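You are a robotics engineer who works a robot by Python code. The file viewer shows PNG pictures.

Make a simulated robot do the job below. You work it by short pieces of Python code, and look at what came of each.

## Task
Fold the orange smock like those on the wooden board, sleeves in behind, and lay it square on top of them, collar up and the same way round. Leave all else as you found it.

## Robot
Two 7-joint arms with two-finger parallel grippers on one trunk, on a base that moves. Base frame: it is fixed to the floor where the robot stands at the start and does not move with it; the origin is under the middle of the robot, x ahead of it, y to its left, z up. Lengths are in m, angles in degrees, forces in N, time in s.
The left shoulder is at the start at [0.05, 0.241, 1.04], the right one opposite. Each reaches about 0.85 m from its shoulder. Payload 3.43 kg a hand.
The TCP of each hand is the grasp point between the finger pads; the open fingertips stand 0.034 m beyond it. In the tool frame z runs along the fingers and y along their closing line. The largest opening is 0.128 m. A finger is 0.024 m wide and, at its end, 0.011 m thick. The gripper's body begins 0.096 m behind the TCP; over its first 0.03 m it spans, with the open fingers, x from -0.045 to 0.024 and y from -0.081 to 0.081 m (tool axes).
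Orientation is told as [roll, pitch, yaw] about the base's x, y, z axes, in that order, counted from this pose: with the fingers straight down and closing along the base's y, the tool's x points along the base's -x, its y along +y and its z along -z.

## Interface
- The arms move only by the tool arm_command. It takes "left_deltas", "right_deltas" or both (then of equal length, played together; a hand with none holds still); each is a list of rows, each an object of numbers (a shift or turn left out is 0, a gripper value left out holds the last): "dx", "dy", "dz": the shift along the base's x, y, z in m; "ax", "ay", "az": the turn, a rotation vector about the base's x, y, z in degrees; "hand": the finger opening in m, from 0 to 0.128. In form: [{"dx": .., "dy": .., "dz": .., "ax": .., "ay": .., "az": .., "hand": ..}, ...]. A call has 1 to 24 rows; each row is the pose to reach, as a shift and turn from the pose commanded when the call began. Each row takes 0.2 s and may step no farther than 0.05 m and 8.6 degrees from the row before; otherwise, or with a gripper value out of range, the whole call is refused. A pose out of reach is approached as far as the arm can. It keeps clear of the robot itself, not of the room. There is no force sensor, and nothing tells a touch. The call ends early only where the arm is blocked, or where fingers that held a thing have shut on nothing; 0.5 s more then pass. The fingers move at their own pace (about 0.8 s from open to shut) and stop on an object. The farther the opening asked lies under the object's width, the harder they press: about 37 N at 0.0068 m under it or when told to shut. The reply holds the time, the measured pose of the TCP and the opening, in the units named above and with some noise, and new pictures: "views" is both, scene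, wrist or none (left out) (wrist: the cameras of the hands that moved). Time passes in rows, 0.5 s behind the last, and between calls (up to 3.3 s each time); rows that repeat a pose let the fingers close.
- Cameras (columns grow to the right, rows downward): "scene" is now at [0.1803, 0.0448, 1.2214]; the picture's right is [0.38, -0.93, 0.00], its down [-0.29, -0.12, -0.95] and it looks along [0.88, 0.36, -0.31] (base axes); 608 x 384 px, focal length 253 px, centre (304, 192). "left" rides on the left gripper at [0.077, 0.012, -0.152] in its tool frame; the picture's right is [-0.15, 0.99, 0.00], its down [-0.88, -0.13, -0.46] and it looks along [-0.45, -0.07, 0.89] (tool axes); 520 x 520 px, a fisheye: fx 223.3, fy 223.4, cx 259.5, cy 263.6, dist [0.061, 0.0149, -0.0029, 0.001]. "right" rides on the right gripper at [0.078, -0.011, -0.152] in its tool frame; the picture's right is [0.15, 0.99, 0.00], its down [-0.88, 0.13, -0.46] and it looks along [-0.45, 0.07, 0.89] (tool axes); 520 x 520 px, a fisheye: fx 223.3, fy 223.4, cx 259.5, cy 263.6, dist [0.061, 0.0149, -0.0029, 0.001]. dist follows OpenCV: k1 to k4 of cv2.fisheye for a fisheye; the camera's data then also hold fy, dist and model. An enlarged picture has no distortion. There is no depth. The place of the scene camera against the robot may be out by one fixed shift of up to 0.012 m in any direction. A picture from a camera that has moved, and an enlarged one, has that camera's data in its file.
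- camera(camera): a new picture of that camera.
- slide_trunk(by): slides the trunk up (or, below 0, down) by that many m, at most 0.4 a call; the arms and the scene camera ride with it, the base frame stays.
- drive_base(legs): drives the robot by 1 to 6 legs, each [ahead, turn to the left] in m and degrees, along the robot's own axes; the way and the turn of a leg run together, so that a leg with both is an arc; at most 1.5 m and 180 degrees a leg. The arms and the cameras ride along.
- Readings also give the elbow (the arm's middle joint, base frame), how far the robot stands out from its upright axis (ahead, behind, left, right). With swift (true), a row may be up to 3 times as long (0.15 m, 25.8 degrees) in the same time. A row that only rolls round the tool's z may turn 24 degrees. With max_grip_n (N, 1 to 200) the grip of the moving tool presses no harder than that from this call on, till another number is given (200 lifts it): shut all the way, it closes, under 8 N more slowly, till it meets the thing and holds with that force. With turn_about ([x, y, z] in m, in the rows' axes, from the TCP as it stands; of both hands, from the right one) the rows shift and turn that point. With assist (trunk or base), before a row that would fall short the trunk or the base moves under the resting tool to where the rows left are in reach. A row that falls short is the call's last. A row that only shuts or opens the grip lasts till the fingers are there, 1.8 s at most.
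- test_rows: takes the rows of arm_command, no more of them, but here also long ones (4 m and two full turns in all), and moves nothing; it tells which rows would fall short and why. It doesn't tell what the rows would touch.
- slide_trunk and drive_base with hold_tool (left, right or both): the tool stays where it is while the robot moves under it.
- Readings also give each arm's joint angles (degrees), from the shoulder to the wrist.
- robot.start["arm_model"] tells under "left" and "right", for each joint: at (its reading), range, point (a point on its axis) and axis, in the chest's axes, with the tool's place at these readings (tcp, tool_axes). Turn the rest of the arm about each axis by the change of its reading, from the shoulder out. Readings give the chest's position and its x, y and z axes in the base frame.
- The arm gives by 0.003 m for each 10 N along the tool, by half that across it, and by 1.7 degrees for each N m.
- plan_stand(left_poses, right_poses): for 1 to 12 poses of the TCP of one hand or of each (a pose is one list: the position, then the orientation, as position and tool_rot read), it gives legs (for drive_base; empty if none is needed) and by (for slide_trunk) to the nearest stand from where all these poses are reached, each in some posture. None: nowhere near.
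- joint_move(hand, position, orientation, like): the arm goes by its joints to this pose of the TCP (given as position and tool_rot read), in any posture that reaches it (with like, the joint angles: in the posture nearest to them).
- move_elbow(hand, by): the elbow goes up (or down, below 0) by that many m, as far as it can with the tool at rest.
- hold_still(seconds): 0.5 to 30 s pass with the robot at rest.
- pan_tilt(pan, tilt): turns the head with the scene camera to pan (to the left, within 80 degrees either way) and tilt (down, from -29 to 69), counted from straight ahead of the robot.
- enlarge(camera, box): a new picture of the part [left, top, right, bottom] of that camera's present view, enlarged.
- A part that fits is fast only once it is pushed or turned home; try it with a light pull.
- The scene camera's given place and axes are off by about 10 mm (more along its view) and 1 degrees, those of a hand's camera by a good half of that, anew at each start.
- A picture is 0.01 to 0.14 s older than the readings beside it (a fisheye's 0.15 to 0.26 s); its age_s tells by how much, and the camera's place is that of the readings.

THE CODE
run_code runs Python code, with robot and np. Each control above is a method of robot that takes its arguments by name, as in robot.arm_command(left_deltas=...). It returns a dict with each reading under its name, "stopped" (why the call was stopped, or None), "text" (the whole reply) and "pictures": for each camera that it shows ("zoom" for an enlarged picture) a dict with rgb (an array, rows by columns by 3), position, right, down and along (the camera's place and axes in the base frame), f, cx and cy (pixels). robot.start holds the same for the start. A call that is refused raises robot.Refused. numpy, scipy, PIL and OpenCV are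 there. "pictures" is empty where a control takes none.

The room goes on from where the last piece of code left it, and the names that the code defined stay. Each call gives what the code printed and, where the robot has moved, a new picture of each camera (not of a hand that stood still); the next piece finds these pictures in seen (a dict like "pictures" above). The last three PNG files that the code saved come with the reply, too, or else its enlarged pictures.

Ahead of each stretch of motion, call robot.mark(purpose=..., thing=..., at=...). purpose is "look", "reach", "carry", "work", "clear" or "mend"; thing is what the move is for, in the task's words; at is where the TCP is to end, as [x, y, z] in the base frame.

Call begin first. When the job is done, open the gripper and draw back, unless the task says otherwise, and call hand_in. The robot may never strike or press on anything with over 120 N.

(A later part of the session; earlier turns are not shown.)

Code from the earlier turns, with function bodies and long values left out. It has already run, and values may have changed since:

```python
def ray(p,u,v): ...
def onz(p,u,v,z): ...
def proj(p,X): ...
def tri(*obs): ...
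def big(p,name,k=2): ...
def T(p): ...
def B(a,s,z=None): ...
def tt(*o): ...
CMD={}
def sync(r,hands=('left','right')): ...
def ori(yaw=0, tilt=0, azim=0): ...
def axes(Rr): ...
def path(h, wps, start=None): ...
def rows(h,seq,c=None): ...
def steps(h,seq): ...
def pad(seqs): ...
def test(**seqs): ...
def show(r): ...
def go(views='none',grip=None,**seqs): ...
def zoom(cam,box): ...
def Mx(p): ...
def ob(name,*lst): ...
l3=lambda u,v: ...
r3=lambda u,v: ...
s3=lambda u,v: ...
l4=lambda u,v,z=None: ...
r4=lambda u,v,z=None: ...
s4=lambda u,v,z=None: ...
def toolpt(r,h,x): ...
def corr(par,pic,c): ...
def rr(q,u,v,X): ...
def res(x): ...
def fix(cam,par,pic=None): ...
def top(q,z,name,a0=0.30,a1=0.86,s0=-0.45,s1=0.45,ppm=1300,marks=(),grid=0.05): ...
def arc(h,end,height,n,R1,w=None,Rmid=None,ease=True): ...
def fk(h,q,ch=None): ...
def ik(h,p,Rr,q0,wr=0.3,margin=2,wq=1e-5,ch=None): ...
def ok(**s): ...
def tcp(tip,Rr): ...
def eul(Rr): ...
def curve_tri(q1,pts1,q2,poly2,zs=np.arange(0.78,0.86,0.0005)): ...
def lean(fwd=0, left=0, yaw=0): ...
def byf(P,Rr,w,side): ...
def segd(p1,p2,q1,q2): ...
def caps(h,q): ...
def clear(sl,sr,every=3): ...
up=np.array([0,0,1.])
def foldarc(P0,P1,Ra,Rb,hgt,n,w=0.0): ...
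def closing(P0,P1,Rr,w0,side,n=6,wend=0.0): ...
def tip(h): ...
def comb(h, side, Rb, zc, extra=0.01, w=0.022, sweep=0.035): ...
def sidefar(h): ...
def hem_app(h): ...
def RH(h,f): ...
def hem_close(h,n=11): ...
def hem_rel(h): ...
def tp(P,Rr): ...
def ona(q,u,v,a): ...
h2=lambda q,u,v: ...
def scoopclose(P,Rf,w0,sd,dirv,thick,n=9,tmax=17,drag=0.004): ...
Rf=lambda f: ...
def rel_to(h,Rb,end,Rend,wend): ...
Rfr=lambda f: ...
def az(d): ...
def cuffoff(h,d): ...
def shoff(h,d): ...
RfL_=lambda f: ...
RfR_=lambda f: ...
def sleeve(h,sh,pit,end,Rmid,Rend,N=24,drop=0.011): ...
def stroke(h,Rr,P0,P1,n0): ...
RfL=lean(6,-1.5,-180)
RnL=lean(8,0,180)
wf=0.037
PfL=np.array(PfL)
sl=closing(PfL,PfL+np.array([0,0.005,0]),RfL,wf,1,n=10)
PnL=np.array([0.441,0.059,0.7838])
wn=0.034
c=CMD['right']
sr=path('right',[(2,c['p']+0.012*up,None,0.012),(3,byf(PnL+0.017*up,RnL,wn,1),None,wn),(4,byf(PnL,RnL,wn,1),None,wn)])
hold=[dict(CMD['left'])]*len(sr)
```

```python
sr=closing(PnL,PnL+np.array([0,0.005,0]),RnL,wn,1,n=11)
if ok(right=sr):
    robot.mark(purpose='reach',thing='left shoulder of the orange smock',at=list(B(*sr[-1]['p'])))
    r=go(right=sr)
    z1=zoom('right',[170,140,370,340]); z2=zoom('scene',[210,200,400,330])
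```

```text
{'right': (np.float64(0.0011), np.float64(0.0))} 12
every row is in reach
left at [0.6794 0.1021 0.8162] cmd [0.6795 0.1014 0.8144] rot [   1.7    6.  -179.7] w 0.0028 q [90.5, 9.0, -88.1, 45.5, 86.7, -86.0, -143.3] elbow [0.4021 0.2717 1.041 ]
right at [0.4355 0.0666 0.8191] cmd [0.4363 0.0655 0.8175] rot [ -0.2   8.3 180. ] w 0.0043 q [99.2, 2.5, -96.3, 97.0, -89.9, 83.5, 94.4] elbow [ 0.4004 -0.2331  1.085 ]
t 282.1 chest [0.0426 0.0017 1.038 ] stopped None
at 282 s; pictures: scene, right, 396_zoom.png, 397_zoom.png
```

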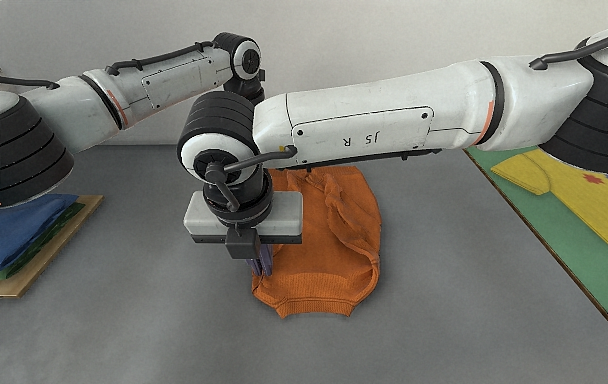

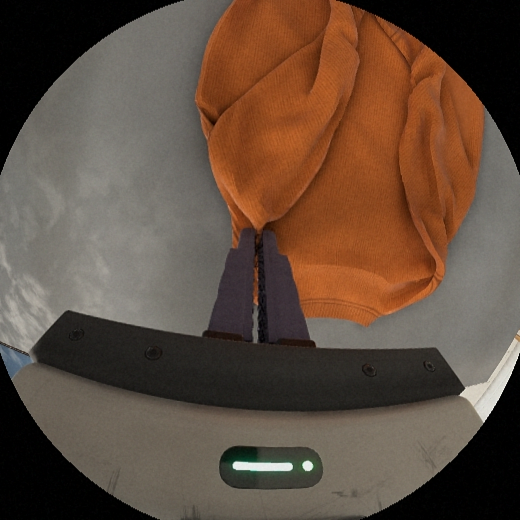

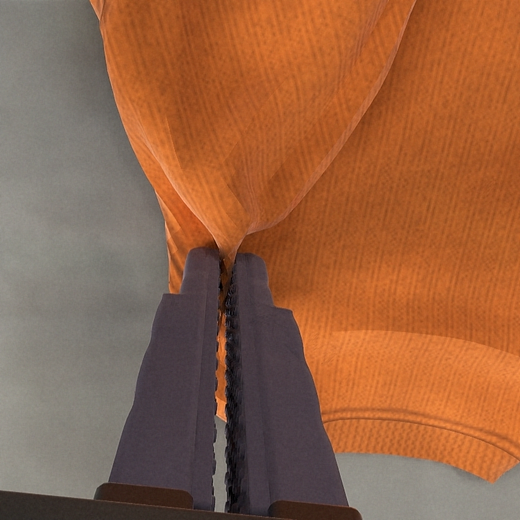

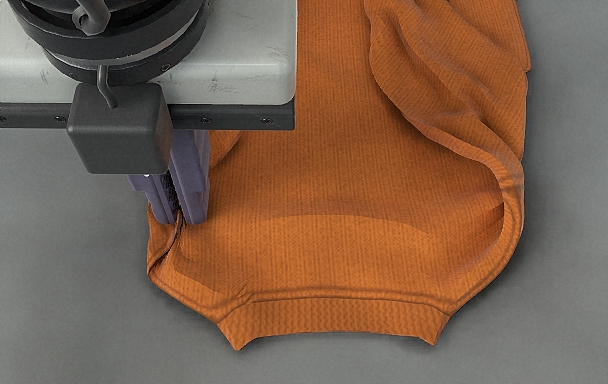

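```python
qs=fix('scene',seen['scene'],z2); qr=fix('right',seen['right'],z1)
for uv in [(149,215),(148,275),(190,305),(234,350),(437,347),(520,250),(525,150)]:
    print(uv,T(onz(qs,*uv,0.787)).round(4))
for uv in [(100,50),(140,170),(168,240),(170,290)]:
    print('r',uv,T(onz(qr,*uv,0.787)).round(4))
print(tip('left'),tip('right'))
sl=foldarc(tip('left')+0.0018*up,[0.686,0.039,0.803],RfL,lean(22,22,-180),0.03,14)
sr=foldarc(tip('right')+0.0016*up,[0.428,0.030,0.803],RnL,lean(14,26,180),0.018,14)
clear(sl,sr,2); ok(left=sl,right=sr)
```

```text
(149, 215) [0.4343 0.087  0.787 ]
(148, 275) [0.3998 0.082  0.787 ]
(190, 305) [0.3843 0.0581 0.787 ]
(234, 350) [0.3626 0.034  0.787 ]
(437, 347) [ 0.365 -0.065  0.787]
(520, 250) [ 0.4155 -0.1158  0.787 ]
(525, 150) [ 0.4792 -0.1319  0.787 ]
r (100, 50) [0.5108 0.1152 0.787 ]
r (140, 170) [0.4757 0.0991 0.787 ]
r (168, 240) [0.453  0.0869 0.787 ]
r (170, 290) [0.4344 0.0842 0.787 ]
[0.6830041  0.10049949 0.78056095] [0.441  0.0655 0.7838]
1 (np.float64(0.039), 'fore', 'cam') {'left': 0.0, 'right': 0.0} [  91.8    8.3  -89.3   47.6   85.   -86.6 -140.2] [ 99.1   5.3 -95.5  99.8 -90.7  81.8  94.5]
3 (np.float64(0.038), 'fore', 'cam') {'left': 0.0, 'right': 0.0} [  93.7    6.5  -90.7   49.    83.   -87.8 -136.5] [ 99.2   9.4 -94.2 104.5 -91.9  79.5  95. ]
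5 (np.float64(0.033), 'fore', 'cam') {'left': 0.0, 'right': 0.0} [  95.3    3.   -92.4   48.6   80.7  -89.1 -132.9] [ 98.9  14.6 -93.  110.  -93.6  76.6  95.3]
7 (np.float64(0.027), 'fore', 'cam') {'left': 0.0, 'right': 0.0} [  96.2   -1.7  -94.5   46.5   78.2  -90.1 -129.7] [ 98.   20.3 -92.1 115.6 -95.9  73.3  95.4]
9 (np.float64(0.019), 'fore', 'cam') {'left': 0.0, 'right': 0.0} [  96.    -6.3  -96.8   43.9   75.7  -90.4 -126.9] [ 96.3  25.6 -91.8 120.4 -98.8  69.5  95. ]
11 (np.float64(0.012), 'fore', 'cam') {'left': 0.0, 'right': 0.0} [  95.    -9.8  -99.3   41.9   73.3  -90.4 -124.6] [  94.2   29.7  -92.1  123.7 -102.1   65.8   94.4]
13 (np.float64(0.007), 'fore', 'cam') {'left': 0.0, 'right': 0.0} [  94.   -11.7 -101.3   41.    71.4  -90.3 -122.6] [  92.2   32.4  -92.5  125.5 -104.9   62.7   93.9]
{'left': (np.float64(0.0101), np.float64(2.4)), 'right': (np.float64(0.0069), np.float64(2.3))} 14
every row is in reach
at 282 s; pictures: scene
```

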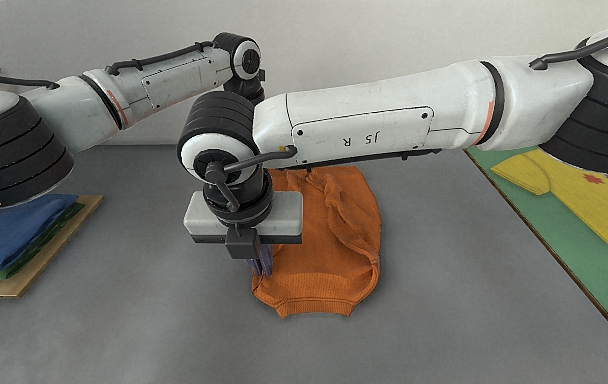

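```python
for (lf,ll,rf,rl) in [(22,22,20,26),(16,22,20,26),(22,15,20,26),(22,22,24,22),(26,22,22,26)]:
    sl=foldarc(tip('left')+0.0018*up,[0.686,0.039,0.803],RfL,lean(lf,ll,-180),0.03,14)
    sr=foldarc(tip('right')+0.0016*up,[0.428,0.030,0.803],RnL,lean(rf,rl,180),0.018,14)
    print((lf,ll,rf,rl)); clear(sl,sr,7)
```

```text
(22, 22, 20, 26)
6 (np.float64(0.035), 'fore', 'cam') {'left': 0.0, 'right': 0.0} [  95.9    0.7  -93.4   47.7   79.5  -89.7 -131.2] [ 98.9  17.3 -93.  115.3 -98.1  75.1  97.9]
13 (np.float64(0.021), 'fore', 'cam') {'left': 0.0, 'right': 0.0} [  93.9  -11.7 -101.2   41.    71.3  -90.4 -122.6] [  92.2   32.2  -94.1  130.  -114.4   63.7   99.4]
(16, 22, 20, 26)
6 (np.float64(0.036), 'fore', 'cam') {'left': 0.0, 'right': 0.0} [  95.7   -2.5  -93.    40.2   81.3  -91.2 -136.3] [ 98.9  17.3 -93.  115.3 -98.1  75.1  97.9]
13 (np.float64(0.016), 'fore', 'cam') {'left': 0.0, 'right': 0.0} [  92.6  -19.8 -100.3   21.6   74.5  -91.4 -135.8] [  92.2   32.2  -94.1  130.  -114.4   63.7   99.4]
(22, 15, 20, 26)
6 (np.float64(0.047), 'fore', 'cam') {'left': 0.0, 'right': 0.0} [  95.5    4.   -91.8   51.2   80.3  -87.9 -131.3] [ 98.9  17.3 -93.  115.3 -98.1  75.1  97.9]
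13 (np.float64(0.043), 'fore', 'cam') {'left': 0.0, 'right': 0.0} [  94.4   -3.8  -97.9   51.8   72.1  -86.9 -120.5] [  92.2   32.2  -94.1  130.  -114.4   63.7   99.4]
(22, 22, 24, 22)
6 (np.float64(0.034), 'fore', 'cam') {'left': 0.0, 'right': 0.0} [  95.9    0.7  -93.4   47.7   79.5  -89.7 -131.2] [100.   15.3 -93.9 115.6 -99.5  76.8 100.2]
13 (np.float64(0.023), 'fore', 'cam') {'left': 0.0, 'right': 0.0} [  93.9  -11.7 -101.2   41.    71.3  -90.4 -122.6] [  94.6   27.8  -96.   131.4 -118.5   69.   105.5]
(26, 22, 22, 26)
6 (np.float64(0.035), 'fore', 'cam') {'left': 0.0, 'right': 0.0} [  95.9    2.4  -93.6   52.    78.   -88.7 -128.1] [ 99.   17.2 -93.3 116.1 -99.3  75.2  98.7]
13 (np.float64(0.02), 'fore', 'cam') {'left': 0.0, 'right': 0.0} [  94.2   -8.8 -101.8   48.9   68.3  -89.6 -116.2] [  92.2   32.   -94.7  131.4 -117.6   64.3  101.3]
at 282 s; pictures: none, as the robot has not moved
```

```python
sl=foldarc(tip('left')+0.0018*up,[0.686,0.039,0.803],RfL,lean(22,18,-180),0.03,14)
sr=foldarc(tip('right')+0.0016*up,[0.428,0.030,0.803],RnL,lean(19,24,180),0.018,14)
clear(sl,sr,7)
if ok(left=sl,right=sr):
    robot.mark(purpose='work',thing='fold the left side of the orange smock in behind',at=list(B(*sl[-1]['p'])))
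    r=go(left=sl,right=sr)
    z1=zoom('right',[130,60,410,340]); z2=zoom('scene',[210,150,420,330]); z3=zoom('left',[140,120,420,400])
```

```text
6 (np.float64(0.039), 'fore', 'cam') {'left': 0.0, 'right': 0.0} [  95.7    2.6  -92.5   49.8   80.   -88.7 -131.2] [ 99.2  16.4 -93.1 114.3 -97.1  75.9  97.7]
13 (np.float64(0.028), 'fore', 'cam') {'left': 0.0, 'right': 0.0} [  94.4   -7.   -99.3   47.6   71.8  -88.5 -121.1] [  93.4   30.4  -94.1  128.6 -111.9   65.5   99.7]
{'left': (np.float64(0.0099), np.float64(2.2)), 'right': (np.float64(0.0069), np.float64(2.3))} 14
every row is in reach
left at [0.6731 0.0283 0.8328] cmd [0.6739 0.0285 0.833 ] rot [-17.9  22.1 180. ] w 0.0028 q [93.9, -6.5, -98.2, 48.4, 70.6, -88.9, -120.9] elbow [0.3982 0.1875 1.058 ]
right at [0.4181 0.0166 0.8323] cmd [0.4179 0.0162 0.8324] rot [-24.1  19.  179.9] w 0.0043 q [94.7, 30.2, -95.5, 128.6, -111.8, 64.2, 100.4] elbow [ 0.3705 -0.3786  1.062 ]
t 285.4 chest [0.043  0.0016 1.0406] stopped None
at 286 s; pictures: scene, right, left, 403_zoom.png, 404_zoom.png, 405_zoom.png
```

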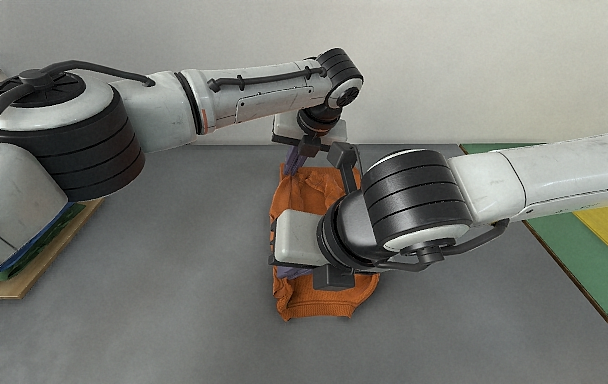

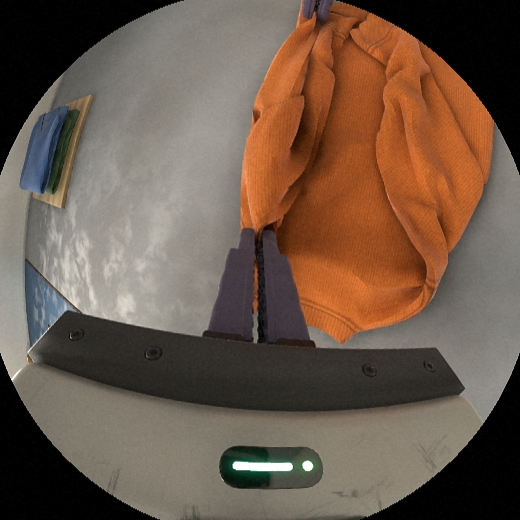

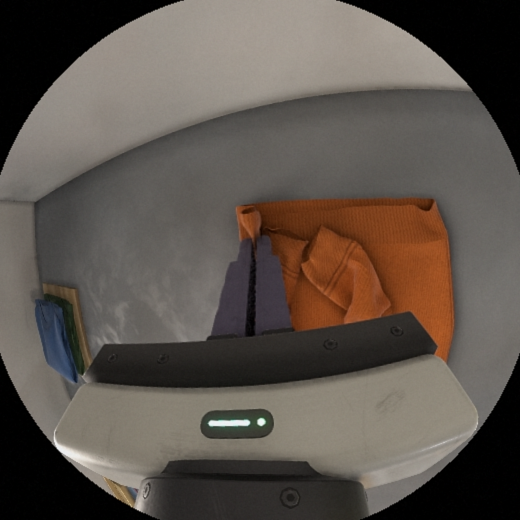

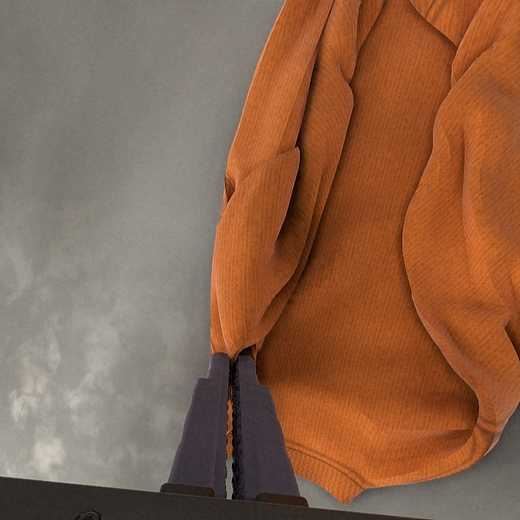

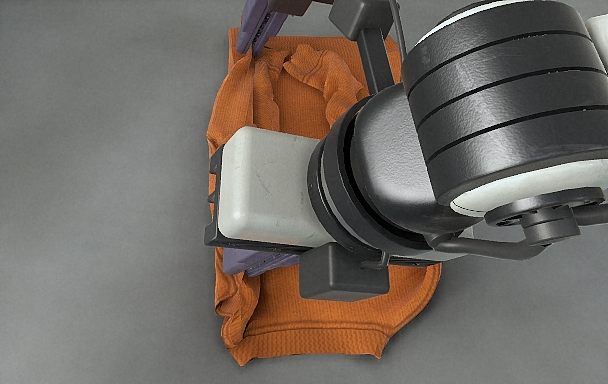

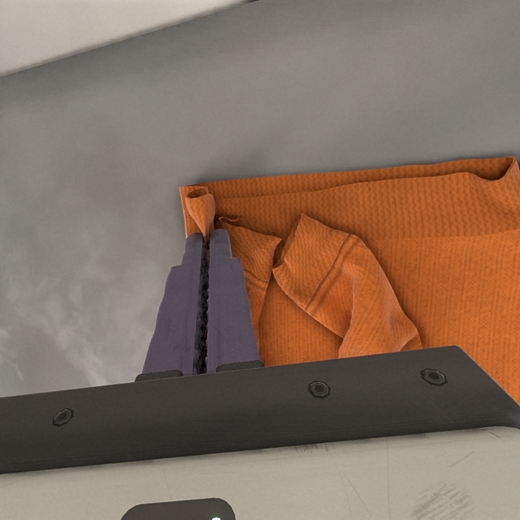

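```python
qs=fix('scene',seen['scene'],z2); qr=fix('right',seen['right'],z1); ql=fix('left',seen['left'],z3)
top(qs,0.79,'a.png',0.33,0.78,-0.2,0.2,1600); top(qr,0.79,'b.png',0.33,0.78,-0.2,0.2,1600); top(ql,0.79,'c.png',0.6,0.78,-0.2,0.2,1600)
for uv in [(229,30),(228,70),(207,135),(210,180),(215,270),(218,310),(222,338),(242,366),(381,358),(440,270)]:
    print(uv,T(onz(qs,*uv,0.79)).round(4))
```

```text
(229, 30) [0.7357 0.066  0.79  ]
(228, 70) [0.6628 0.0612 0.79  ]
(207, 135) [0.5671 0.0734 0.79  ]
(210, 180) [0.5135 0.0648 0.79  ]
(215, 270) [0.4278 0.0519 0.79  ]
(218, 310) [0.3966 0.0466 0.79  ]
(222, 338) [0.3768 0.0419 0.79  ]
(242, 366) [0.3585 0.0269 0.79  ]
(381, 358) [ 0.3645 -0.0665  0.79  ]
(440, 270) [ 0.4294 -0.1196  0.79  ]
at 286 s; pictures: a.png, b.png, c.png
```

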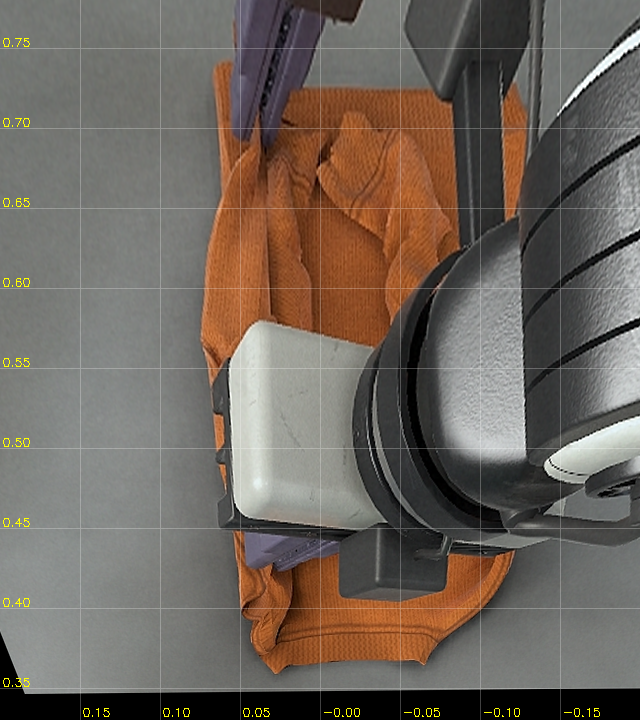

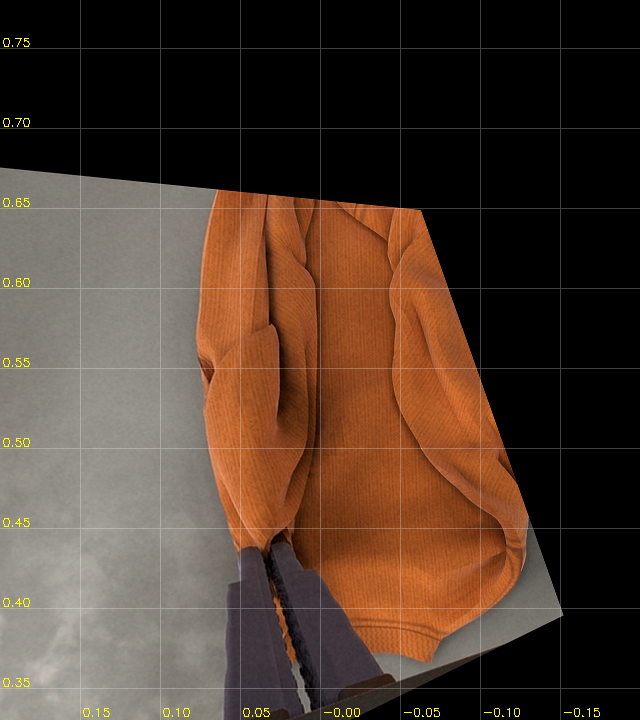

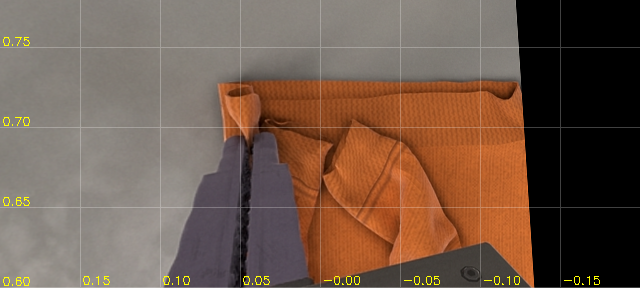

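```python
def comb180(h,inw,t1,Rb,zc,w=0.022,sweep=0.03,n0=3):
    # hands at yaw 180; inw: direction in s toward the middle (+1/-1). outer finger side: +y is -s at yaw 180
    fs=inw   # outer finger lies at -inw in s => tool side = +inw*(-1)*(-1)
    i=np.array([0,inw,0.]); Ra=CMD[h]['R']; t1=np.array(t1,float); o=t1.copy(); o[2]=zc
    return [(n0,tcp(t1,Ra),None,0.0),(1,None,None,0.012),(3,byf(o,Rb,w,fs),Rb,w),(4,byf(o+sweep*i+0.002*up,Rb,w,fs),None,None),(3,byf(o+(sweep+0.02)*i+0.05*up,Rb,w,fs),None,None)]
# check the finger side
Rb=lean(20,12,-180); p=byf([0.686,0.05,0.8],Rb,0.022,-1); print('centre',p+0.034*axes(Rb)[:,2])
wl=comb180('left',-1,[0.686,0.049,0.796],lean(20,12,-180),0.798,sweep=0.032)
wr=comb180('right',-1,[0.426,0.043,0.798],lean(17,18,180),0.801,sweep=0.022)
Rl=lean(12,0,-180); Rr_=lean(10,0,180)
wl+=[(4,tcp([0.64,0.06,0.90],Rl),Rl,0.03),(5,tcp([0.52,0.10,0.91],Rl),Rl,0.03)]
wr+=[(4,tcp([0.44,-0.11,0.89],Rr_),Rr_,0.035),(5,tcp([0.55,-0.19,0.90],Rr_),Rr_,0.037)]
sl=path('left',wl); sr=path('right',wr)
clear(sl,sr,2); ok(left=sl,right=sr)
```

```text
centre [0.68678221 0.03924038 0.7978509 ]
1 (np.float64(0.028), 'fore', 'cam') {'left': 0.0, 'right': 0.0} [  93.5   -5.1  -98.5   49.9   70.3  -88.5 -120.6] [  94.3   27.8  -95.7  127.6 -112.8   64.6  101.9]
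3 (np.float64(0.028), 'fore', 'cam') {'left': 0.0, 'right': 0.0} [  93.4   -4.8  -98.6   50.2   70.3  -88.5 -120.5] [  94.2   27.5  -95.8  127.4 -113.    64.6  102.1]
5 (np.float64(0.031), 'fore', 'cam') {'left': 0.0, 'right': 0.0} [  93.2   -2.9  -96.6   51.2   71.9  -86.7 -122.2] [  95.9   25.2  -95.6  125.3 -108.8   68.   101.8]
7 (np.float64(0.03), 'fore', 'cam') {'left': 0.0, 'right': 0.0} [  93.1   -3.5  -95.5   49.9   72.8  -85.9 -123.4] [  96.8   25.1  -95.6  124.8 -106.7   69.6  101.2]
9 (np.float64(0.025), 'fore', 'cam') {'left': 0.0, 'right': 0.0} [  92.9   -7.4  -95.4   45.2   73.   -85.8 -124.3] [  96.9   27.6  -95.6  126.3 -106.4   69.3  100.2]
11 (np.float64(0.019), 'fore', 'cam') {'left': 0.0, 'right': 0.0} [  93.7  -11.4  -94.9   39.8   73.5  -86.5 -126. ] [  98.1   30.2  -94.6  127.6 -104.2   69.8   98.5]
13 (np.float64(0.015), 'fore', 'cam') {'left': 0.0, 'right': 0.0} [  97.2  -15.2  -93.1   33.6   75.1  -89.1 -129.4] [102.   33.4 -90.4 128.2 -96.8  72.2  95.1]
15 (np.float64(0.061), 'fore', 'cam') {'left': 0.0, 'right': 0.0} [  99.9   -2.5  -88.    48.5   80.2  -92.4 -128.8] [107.1  34.2 -88.5 123.7 -85.4  82.3  89.2]
17 (np.float64(0.079), 'body', 'cam') {'left': 0.0, 'right': 0.0} [ 100.5   11.3  -83.3   64.    85.8  -95.1 -127.6] [110.4  35.9 -89.2 118.4 -79.3  92.   82.8]
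19 (np.float64(0.088), 'body', 'body') {'left': 0.0, 'right': 0.0} [ 100.9   19.2  -82.2   78.2   87.4  -97.1 -121.2] [110.   41.1 -89.6 114.7 -80.2  93.2  73.9]
21 (np.float64(0.076), 'body', 'body') {'left': 0.0, 'right': 0.0} [ 101.4   26.2  -80.7   93.4   90.   -99.  -112.8] [108.8  42.3 -90.7 104.6 -82.3  93.4  62.5]
22 (np.float64(0.094), 'body', 'body') {'left': 0.0, 'right': 0.0} [ 101.7   28.8  -79.9  100.8   91.6  -99.9 -107.9] [108.   41.2 -91.3  97.6 -83.5  93.2  56.5]
{'left': (np.float64(0.0336), np.float64(3.6)), 'right': (np.float64(0.0335), np.float64(4.8))} 23
every row is in reach
at 286 s; pictures: scene
```

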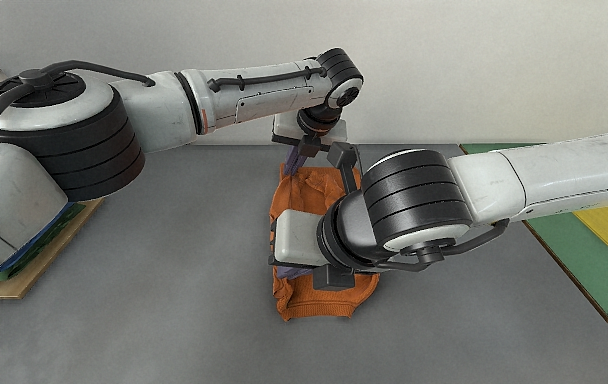

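```python
def comb180(h,inw,t1,Rb,zc,w=0.022,sweep=0.03,n0=3,out=0.008):
    fs=inw; i=np.array([0,inw,0.]); Ra=CMD[h]['R']; t1=np.array(t1,float); o=t1.copy(); o[2]=zc
    return [(n0,tcp(t1,Ra),None,0.0),(1,None,None,0.012),(3,byf(o,Rb,w,fs),Rb,w),(4,byf(o+sweep*i+0.002*up,Rb,w,fs),None,None),(3,byf(o+(sweep+out)*i+0.05*up,Rb,w,fs),None,None)]
wl=comb180('left',-1,[0.686,0.049,0.796],lean(20,8,-180),0.798,sweep=0.032,out=0.004)
wr=comb180('right',-1,[0.426,0.043,0.798],lean(18,18,180),0.801,sweep=0.022,out=0.02)
Rl=lean(12,0,-180); Rr_=lean(10,0,180)
wl+=[(4,tcp([0.64,0.06,0.89],Rl),Rl,0.03),(5,tcp([0.50,0.09,0.90],Rl),Rl,0.03)]
wr+=[(4,tcp([0.44,-0.11,0.88],Rr_),Rr_,0.035),(5,tcp([0.57,-0.18,0.89],Rr_),Rr_,0.037)]
sl=path('left',wl); sr=path('right',wr)
clear(sl,sr,2)
if ok(left=sl,right=sr):
    robot.mark(purpose='clear',thing='left flap of the orange smock',at=list(B(*sl[-1]['p'])))
    r=go(left=sl,right=sr)
    z2=zoom('scene',[210,150,420,330])
```

```text
1 (np.float64(0.028), 'fore', 'cam') {'left': 0.0, 'right': 0.0} [  93.5   -5.1  -98.5   49.9   70.3  -88.5 -120.6] [  94.3   27.8  -95.7  127.6 -112.8   64.6  101.9]
3 (np.float64(0.028), 'fore', 'cam') {'left': 0.0, 'right': 0.0} [  93.4   -4.8  -98.6   50.2   70.3  -88.5 -120.5] [  94.2   27.5  -95.8  127.4 -113.    64.6  102.1]
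5 (np.float64(0.04), 'fore', 'cam') {'left': 0.0, 'right': 0.0} [  93.2   -0.3  -95.5   54.4   72.4  -85.2 -122. ] [  96.    25.1  -95.8  125.8 -109.8   68.1  102.5]
7 (np.float64(0.045), 'fore', 'cam') {'left': 0.0, 'right': 0.0} [  92.9    0.4  -93.9   54.5   73.6  -83.7 -123.2] [  96.9   25.   -95.9  125.6 -108.1   69.7  102.2]
9 (np.float64(0.038), 'fore', 'cam') {'left': 0.0, 'right': 0.0} [  92.8   -3.7  -93.8   50.    73.7  -83.7 -123.7] [  97.1   27.4  -96.   127.  -107.8   69.5  101.2]
11 (np.float64(0.04), 'fore', 'cam') {'left': 0.0, 'right': 0.0} [  93.7   -5.3  -93.2   47.9   74.3  -84.6 -124.5] [  98.4   30.1  -94.9  128.4 -105.5   69.8   99.5]
13 (np.float64(0.046), 'fore', 'cam') {'left': 0.0, 'right': 0.0} [  97.2   -6.3  -91.4   45.9   76.   -87.6 -126.4] [102.3  33.4 -90.8 129.1 -98.   72.1  96. ]
15 (np.float64(0.076), 'fore', 'cam') {'left': 0.0, 'right': 0.0} [  99.1    1.4  -87.5   53.    80.6  -90.9 -128.2] [106.8  34.4 -89.3 124.6 -86.7  81.6  89.8]
17 (np.float64(0.079), 'body', 'cam') {'left': 0.0, 'right': 0.0} [  99.7   11.7  -84.    64.8   85.6  -94.1 -127.1] [109.7  36.  -90.3 119.1 -80.5  90.9  83.2]
19 (np.float64(0.075), 'body', 'body') {'left': 0.0, 'right': 0.0} [ 100.2   19.1  -82.9   79.8   87.2  -96.1 -119.6] [109.3  40.5 -90.8 114.4 -81.4  91.8  74. ]
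21 (np.float64(0.057), 'body', 'body') {'left': 0.0, 'right': 0.0} [ 100.9   26.   -81.4   96.7   90.   -98.2 -109.4] [107.9  40.1 -92.  101.8 -83.5  91.8  61.6]
22 (np.float64(0.089), 'body', 'body') {'left': 0.0, 'right': 0.0} [ 101.4   28.5  -80.4  105.1   91.9  -99.1 -103.2] [106.9  37.9 -92.6  92.8 -84.5  91.4  54.9]
{'left': (np.float64(0.0364), np.float64(3.4)), 'right': (np.float64(0.0382), np.float64(4.9))} 23
every row is in reach
left at [0.4926 0.0908 0.9325] cmd [0.4929 0.09   0.9333] rot [   0.3   12.  -179.6] w 0.0298 q [102.0, 29.0, -81.3, 105.6, 92.4, -98.1, -102.9] elbow [0.3671 0.376  1.102 ]
right at [ 0.5646 -0.1803  0.9231] cmd [ 0.5641 -0.18    0.9235] rot [ 1.000e-01  9.900e+00 -1.799e+02] w 0.035 q [106.5, 37.8, -92.2, 92.7, -84.7, 91.7, 54.8] elbow [ 0.3395 -0.414   1.113 ]
t 295.5 chest [0.043  0.0016 1.0405] stopped None
at 296 s; pictures: scene, right, left, 411_zoom.png
```

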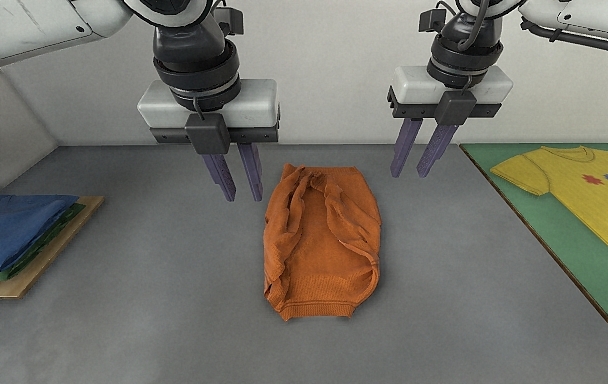

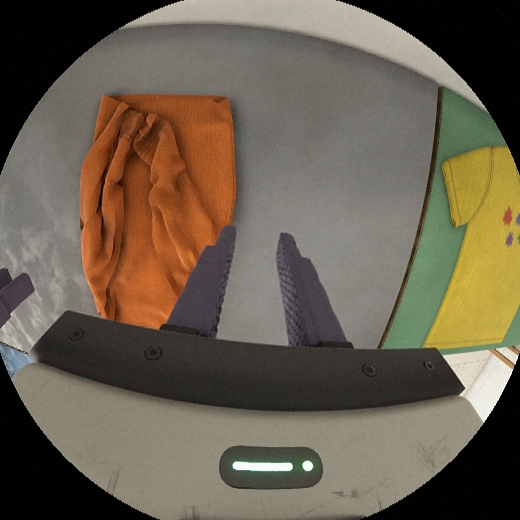

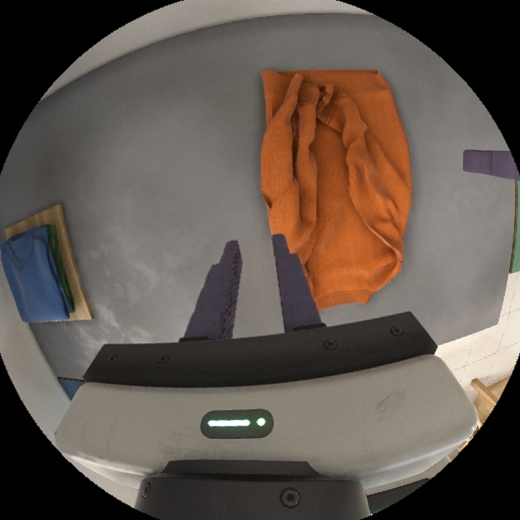

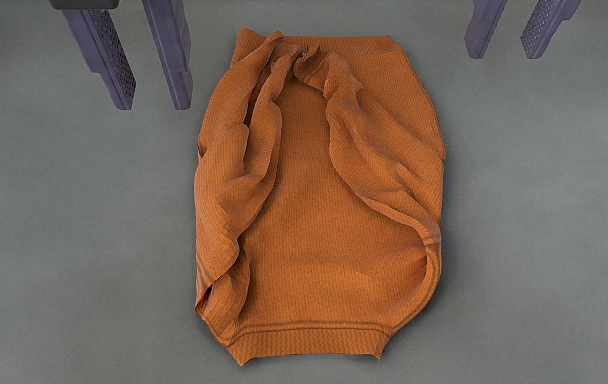

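```python
qs=fix('scene',seen['scene'],z2)
z1=zoom('left',[220,50,490,320]); z3=zoom('right',[50,70,320,340])
ql=fix('left',seen['left'],z1); qr=fix('right',seen['right'],z3)
a=top(qs,0.788,'a.png',0.33,0.78,-0.2,0.15,1800); b=top(ql,0.788,'b.png',0.33,0.78,-0.2,0.15,1800); c=top(qr,0.788,'c.png',0.33,0.78,-0.2,0.15,1800)
```

```text
at 296 s; pictures: a.png, b.png, c.png
```

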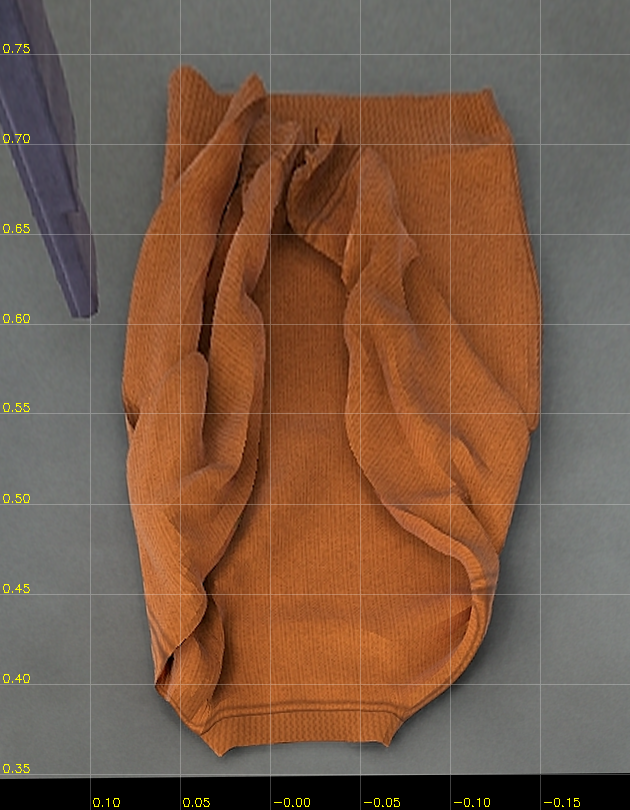

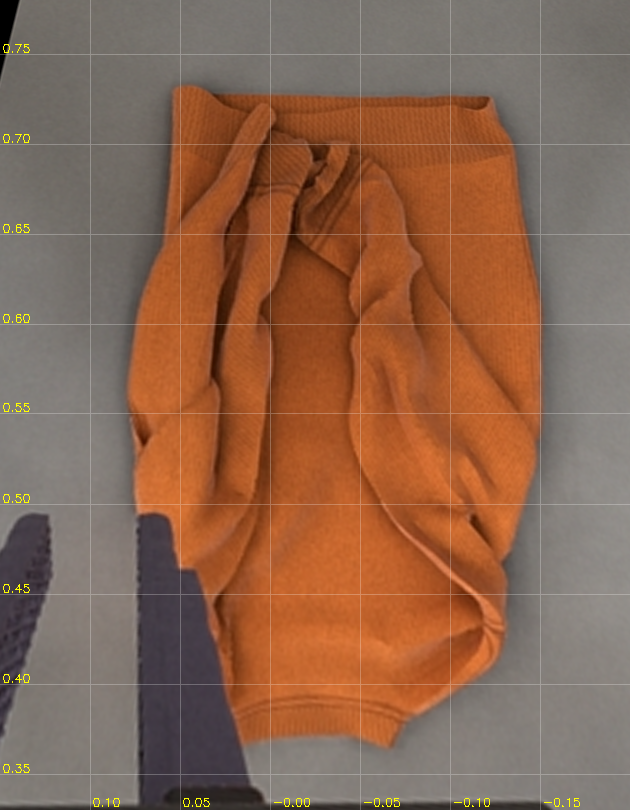

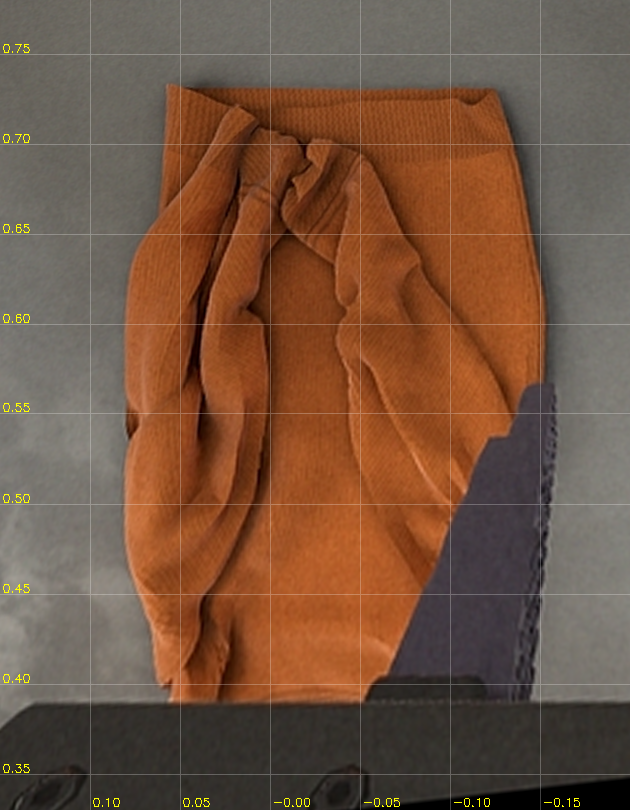

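```python
RfR=lean(6,1.5,180); PfR=np.array([0.674,-0.113,0.7806]); wf=0.037
RnR=lean(12,0,-180); PnR=np.array([0.436,-0.096,0.7885]); wn=0.036
sr=path('right',[(6,byf(PfR+0.035*up,RfR,wf,-1),RfR,wf),(5,byf(PfR,RfR,wf,-1),None,None),(3,None,None,None)])
sl=path('left',[(4,tcp([0.445,0.0,0.885],RnR),RnR,0.034),(5,byf(PnR+0.045*up,RnR,wn,-1),RnR,wn),(5,byf(PnR,RnR,wn,-1),None,None)])
clear(sl,sr,2); ok(left=sl,right=sr)
al=foldarc([0.436,-0.108,0.7885],[0.424,-0.066,0.801],RnR,lean(20,-22,-180),0.016,14)
ar=foldarc([0.674,-0.119,0.782],[0.678,-0.068,0.801],RfR,lean(22,-16,180),0.028,14)
clear(sl+al,sr+ar,4)
```

```text
1 (np.float64(0.103), 'cam', 'body') {'left': 0.0, 'right': 0.0} [102.8  21.8 -81.5 108.   93.4 -98.2 -93.6] [102.4  28.5 -93.5  77.1 -86.1  88.7  48.4]
3 (np.float64(0.103), 'cam', 'fore') {'left': 0.0, 'right': 0.0} [102.7  13.9 -82.4 106.2  92.8 -97.3 -87.4] [ 98.9  20.  -94.1  61.6 -86.3  86.9  41.4]
5 (np.float64(0.065), 'cam', 'fore') {'left': 0.0, 'right': 0.0} [101.7   3.6 -84.5  98.8  90.6 -95.5 -84.7] [ 96.4  15.7 -94.3  53.  -86.   86.   37.1]
7 (np.float64(0.026), 'cam', 'fore') {'left': 0.0, 'right': 0.0} [100.1  -5.4 -86.9  90.7  88.1 -93.3 -84. ] [ 94.8  15.9 -94.9  53.5 -86.7  84.2  37.5]
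9 (np.float64(0.021), 'cam', 'fore') {'left': 0.0, 'right': 0.0} [ 98.3  -6.9 -88.9  89.7  86.3 -91.5 -83.5] [ 93.5  16.  -95.3  53.7 -87.2  82.8  37.6]
11 (np.float64(0.024), 'cam', 'fore') {'left': 0.0, 'right': 0.0} [ 96.7  -6.9 -90.7  90.1  84.7 -90.  -82.9] [ 93.3  16.  -95.4  53.7 -87.3  82.6  37.7]
13 (np.float64(0.031), 'cam', 'fore') {'left': 0.0, 'right': 0.0} [ 95.1  -6.9 -92.4  90.4  83.2 -88.5 -82.5] [ 93.3  16.  -95.4  53.7 -87.3  82.6  37.7]
{'left': (np.float64(0.0318), np.float64(0.0)), 'right': (np.float64(0.0331), np.float64(0.7))} 14
every row is in reach
3 (np.float64(0.103), 'cam', 'fore') {'left': 0.0, 'right': 0.0} [102.6  13.8 -82.3 106.2  92.8 -97.3 -87.4] [ 98.9  20.  -94.   61.6 -86.3  86.9  41.4]
7 (np.float64(0.026), 'cam', 'fore') {'left': 0.0, 'right': 0.0} [100.   -5.4 -86.9  90.7  88.  -93.3 -84. ] [ 94.7  15.9 -94.8  53.5 -86.7  84.2  37.5]
11 (np.float64(0.024), 'cam', 'fore') {'left': 0.0, 'right': 0.0} [ 96.6  -6.9 -90.6  90.1  84.6 -90.1 -83. ] [ 93.3  16.  -95.3  53.7 -87.3  82.7  37.7]
15 (np.float64(0.03), 'cam', 'fore') {'left': 0.0, 'right': 0.0} [ 95.2  -3.6 -91.5  95.   81.9 -87.3 -81.4] [ 94.8  14.2 -96.   55.1 -88.7  83.1  41.3]
19 (np.float64(0.035), 'cam', 'fore') {'left': 0.0, 'right': 0.0} [ 95.    4.6 -89.6 106.2  78.3 -83.5 -79. ] [ 98.3  11.  -98.2  58.7 -92.8  84.4  49. ]
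23 (np.float64(0.035), 'cam', 'fore') {'left': 0.0, 'right': 0.0} [ 92.8  14.4 -89.1 118.   71.9 -78.2 -77. ] [  99.4    5.2 -101.4   59.5  -97.9   84.9   56.9]
27 (np.float64(0.031), 'cam', 'fore') {'left': 0.0, 'right': 0.0} [ 89.5  20.2 -90.3 124.   64.8 -73.1 -76.4] [  98.4    2.1 -104.8   60.8 -102.5   84.4   63.1]
at 296 s; pictures: scene
```

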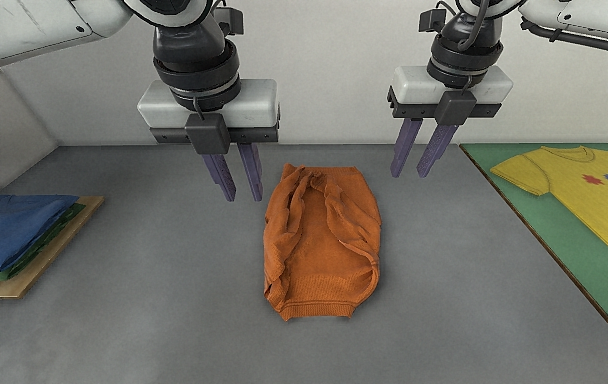

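```python
RnR=lean(14,0,-180)
sl=path('left',[(4,tcp([0.443,0.0,0.885],RnR),RnR,0.034),(5,byf(PnR+0.045*up,RnR,wn,-1),RnR,wn),(5,byf(PnR,RnR,wn,-1),None,None)])
sr=path('right',[(8,byf(PfR+0.035*up,RfR,wf,-1),RfR,wf),(6,byf(PfR,RfR,wf,-1),None,None)])
clear(sl,sr,2)
if ok(left=sl,right=sr):
    robot.mark(purpose='reach',thing='right edge of the orange smock',at=list(B(*sr[-1]['p'])))
    r=go(left=sl,right=sr)
    z2=zoom('scene',[280,180,460,330]); z1=zoom('left',[160,130,360,330]); z3=zoom('right',[160,130,360,330])
```

```text
1 (np.float64(0.101), 'cam', 'body') {'left': 0.0, 'right': 0.0} [102.9  22.  -81.5 109.3  92.8 -98.  -92.5] [103.4  30.8 -93.2  81.  -85.9  89.3  50.1]
3 (np.float64(0.104), 'cam', 'body') {'left': 0.0, 'right': 0.0} [103.   13.9 -82.6 108.4  91.4 -97.1 -85.5] [100.6  24.  -93.8  68.9 -86.3  87.7  44.8]
5 (np.float64(0.068), 'cam', 'fore') {'left': 0.0, 'right': 0.0} [102.1   3.6 -84.8 100.7  89.  -95.4 -83. ] [ 98.2  18.3 -94.1  58.3 -86.2  86.7  39.9]
7 (np.float64(0.031), 'cam', 'fore') {'left': 0.0, 'right': 0.0} [100.4  -5.4 -87.3  92.4  86.5 -93.2 -82.3] [ 96.4  15.7 -94.3  53.  -86.   86.   37.1]
9 (np.float64(0.027), 'cam', 'fore') {'left': 0.0, 'right': 0.0} [ 98.6  -7.  -89.3  91.4  84.7 -91.5 -81.8] [ 95.2  15.8 -94.7  53.4 -86.5  84.7  37.4]
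11 (np.float64(0.03), 'cam', 'fore') {'left': 0.0, 'right': 0.0} [ 97.   -7.  -91.1  91.8  83.  -90.  -81.1] [ 94.2  15.9 -95.   53.6 -86.9  83.6  37.6]
13 (np.float64(0.034), 'cam', 'fore') {'left': 0.0, 'right': 0.0} [ 95.4  -7.1 -92.8  92.   81.4 -88.5 -80.6] [ 93.3  16.  -95.3  53.7 -87.3  82.6  37.7]
{'left': (np.float64(0.0318), np.float64(0.5)), 'right': (np.float64(0.0251), np.float64(0.5))} 14
every row is in reach
left at [ 0.4272 -0.1136  0.8214] cmd [ 0.4278 -0.114   0.8215] rot [   0.3   14.1 -179.8] w 0.036 q [95.7, -6.8, -93.2, 92.5, 81.6, -87.9, -80.1] elbow [0.3976 0.1863 1.069 ]
right at [ 0.6705 -0.1326  0.8165] cmd [ 0.6705 -0.1324  0.8139] rot [ -1.6   6.2 179.8] w 0.035 q [93.8, 16.1, -96.0, 53.9, -86.7, 82.4, 37.9] elbow [ 0.3955 -0.3059  1.058 ]
t 298.7 chest [0.0426 0.0017 1.0403] stopped None
at 299 s; pictures: scene, right, left, 419_zoom.png, 420_zoom.png, 421_zoom.png
```

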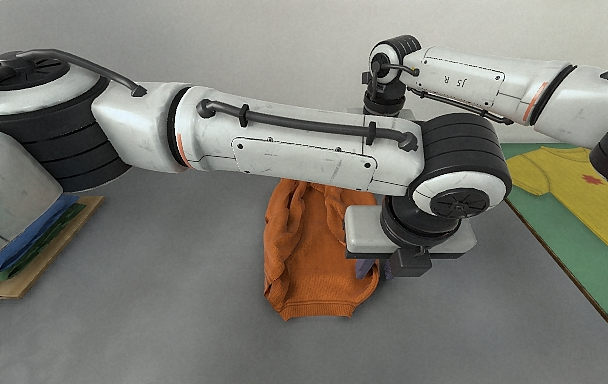

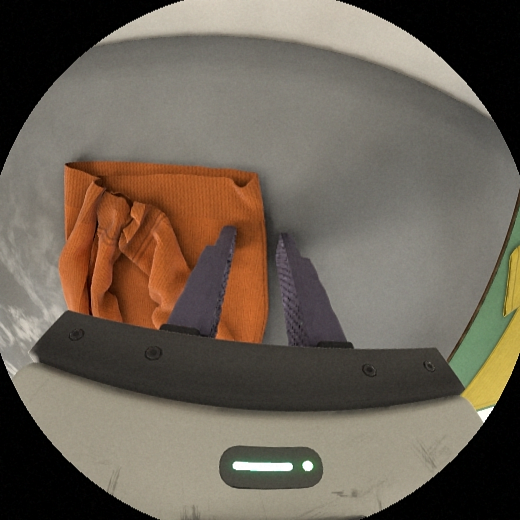

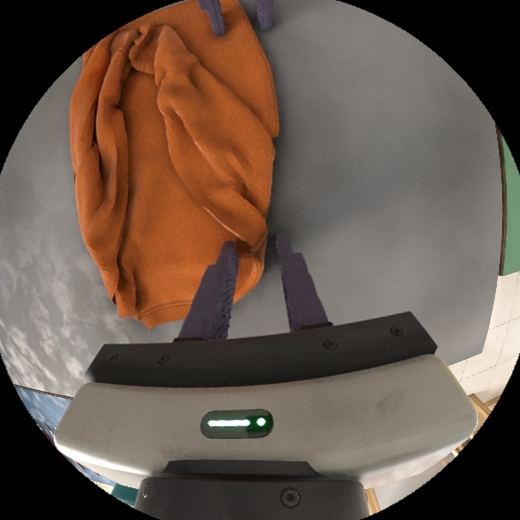

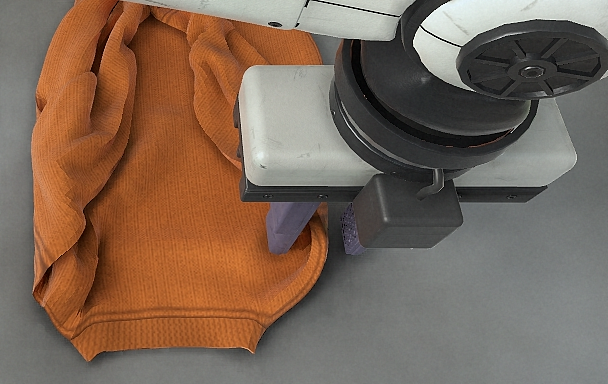

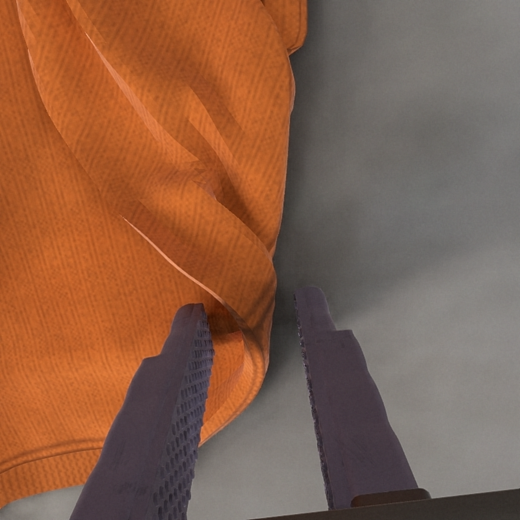

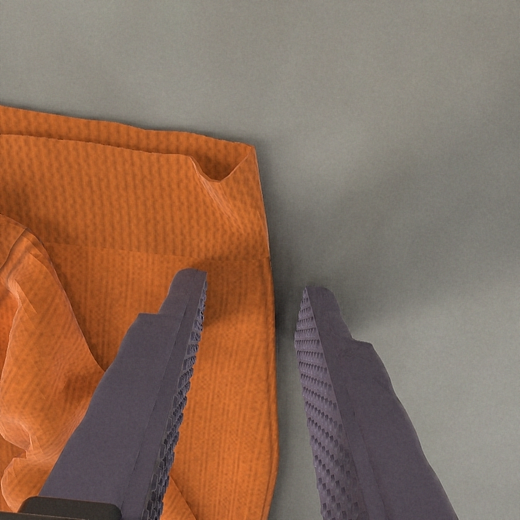

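```python
sr=closing(PfR,PfR+np.array([0,-0.005,0]),RfR,0.035,-1,n=10)
sl=closing(PnR,PnR+np.array([0,-0.012,0]),RnR,wn,-1,n=10)
if ok(left=sl,right=sr):
    robot.mark(purpose='reach',thing='right edge of the orange smock',at=list(B(*sr[-1]['p'])))
    r=go(left=sl,right=sr)
    z1=zoom('left',[160,130,360,330]); z3=zoom('right',[160,130,360,330])
```

```text
{'left': (np.float64(0.0009), np.float64(0.0)), 'right': (np.float64(0.0023), np.float64(0.0))} 11
every row is in reach
left at [ 0.4272 -0.109   0.8214] cmd [ 0.4278 -0.1095  0.8215] rot [   0.4   14.1 -179.8] w 0.0043 q [95.6, -5.9, -93.1, 93.6, 81.4, -88.0, -80.0] elbow [0.3981 0.1907 1.069 ]
right at [ 0.671  -0.1207  0.8171] cmd [ 0.6705 -0.1204  0.8144] rot [ -1.7   6.2 180. ] w 0.0031 q [93.7, 14.4, -95.8, 52.7, -86.6, 82.5, 38.2] elbow [ 0.3976 -0.2967  1.058 ]
t 306.2 chest [0.0426 0.0018 1.0402] stopped None
at 306 s; pictures: scene, right, left, 425_zoom.png, 426_zoom.png
```

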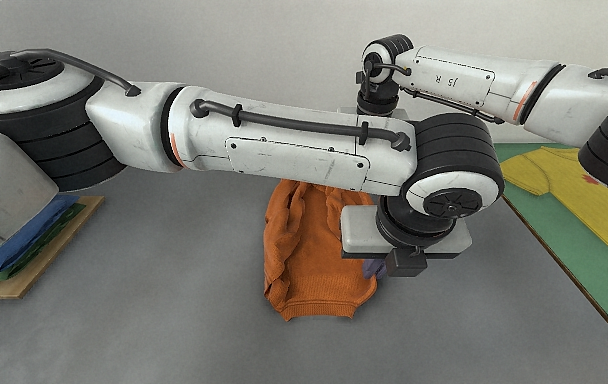

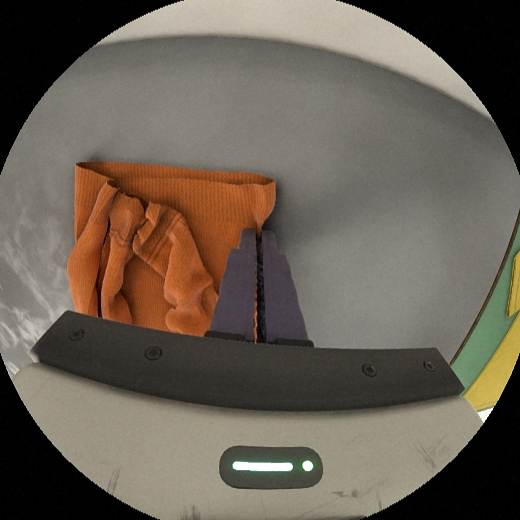

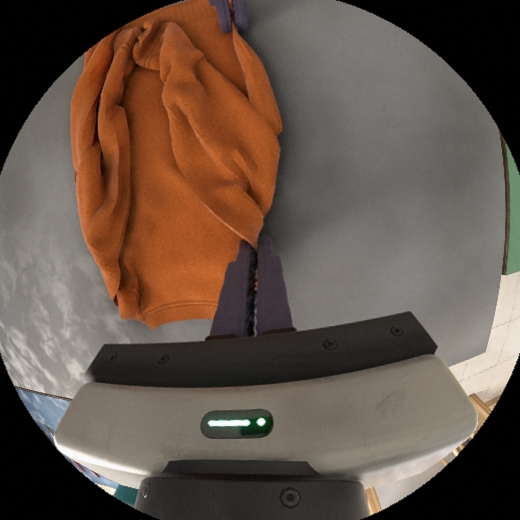

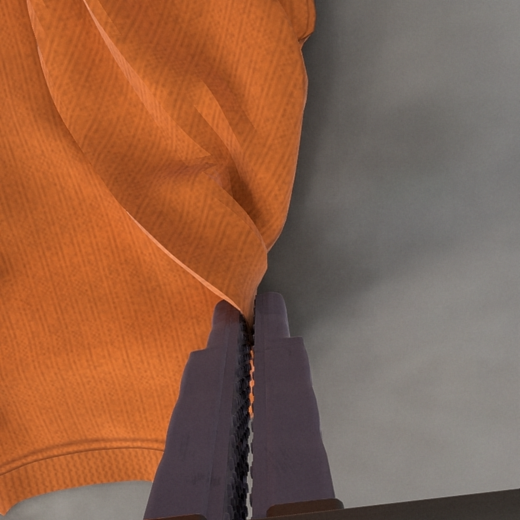

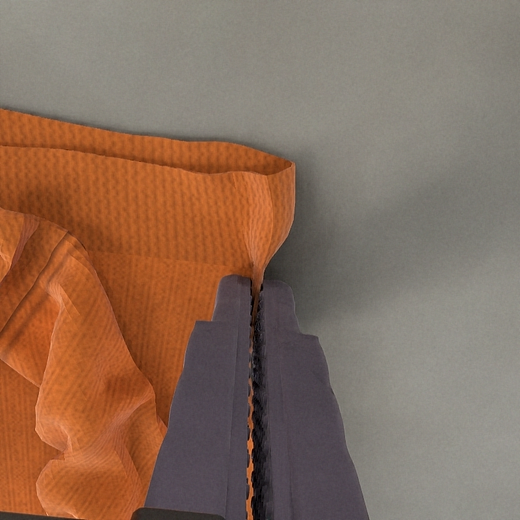

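```python
sl=foldarc(tip('left'),[0.423,-0.066,0.802],RnR,lean(20,-22,-180),0.02,14)
sr=foldarc(tip('right')+0.002*up,[0.680,-0.064,0.802],RfR,lean(22,-16,180),0.03,14)
clear(sl,sr,7)
if ok(left=sl,right=sr):
    robot.mark(purpose='work',thing='fold the right side of the orange smock in behind',at=list(B(*sr[-1]['p'])))
    r=go(left=sl,right=sr)
    z2=zoom('scene',[230,150,440,330]); z1=zoom('left',[60,40,360,340]); z3=zoom('right',[100,120,380,400])
    qs=fix('scene',seen['scene'] if False else robot.camera(camera='scene')['pictures']['scene'],z2)
    ql=fix('left',robot.camera(camera='left')['pictures']['left'],z1); qr=fix('right',robot.camera(camera='right')['pictures']['right'],z3)
    top(qs,0.79,'a.png',0.33,0.78,-0.2,0.15,1600); top(ql,0.79,'b.png',0.33,0.78,-0.2,0.15,1600); top(qr,0.79,'c.png',0.6,0.78,-0.2,0.15,1600)
```

```text
6 (np.float64(0.036), 'cam', 'fore') {'left': 0.0, 'right': 0.0} [ 95.6   6.9 -89.3 110.1  76.7 -82.5 -77.3] [ 99.4   9.1 -99.3  58.3 -93.3  84.6  50.8]
13 (np.float64(0.03), 'cam', 'fore') {'left': 0.0, 'right': 0.0} [ 89.9  20.1 -90.5 124.2  65.  -73.  -76.1] [  98.6    1.  -105.2   59.3 -101.9   84.1   62.5]
{'left': (np.float64(0.0075), np.float64(1.9)), 'right': (np.float64(0.0092), np.float64(2.0))} 14
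every row is in reach
left at [ 0.4124 -0.0531  0.8312] cmd [ 0.4122 -0.0533  0.8316] rot [  21.9   19.7 -179.9] w 0.004 q [90.2, 20.2, -90.8, 124.0, 65.4, -72.7, -76.0] elbow [0.3905 0.3313 1.041 ]
right at [ 0.6668 -0.0544  0.8322] cmd [ 0.6678 -0.0546  0.8323] rot [ 16.2  21.9 180. ] w 0.0031 q [98.7, 0.8, -105.5, 59.3, -101.5, 84.2, 62.7] elbow [ 0.4005 -0.2246  1.082 ]
t 309.5 chest [0.043  0.0016 1.0402] stopped None
at 310 s; pictures: scene, right, left, a.png, b.png, c.png
```

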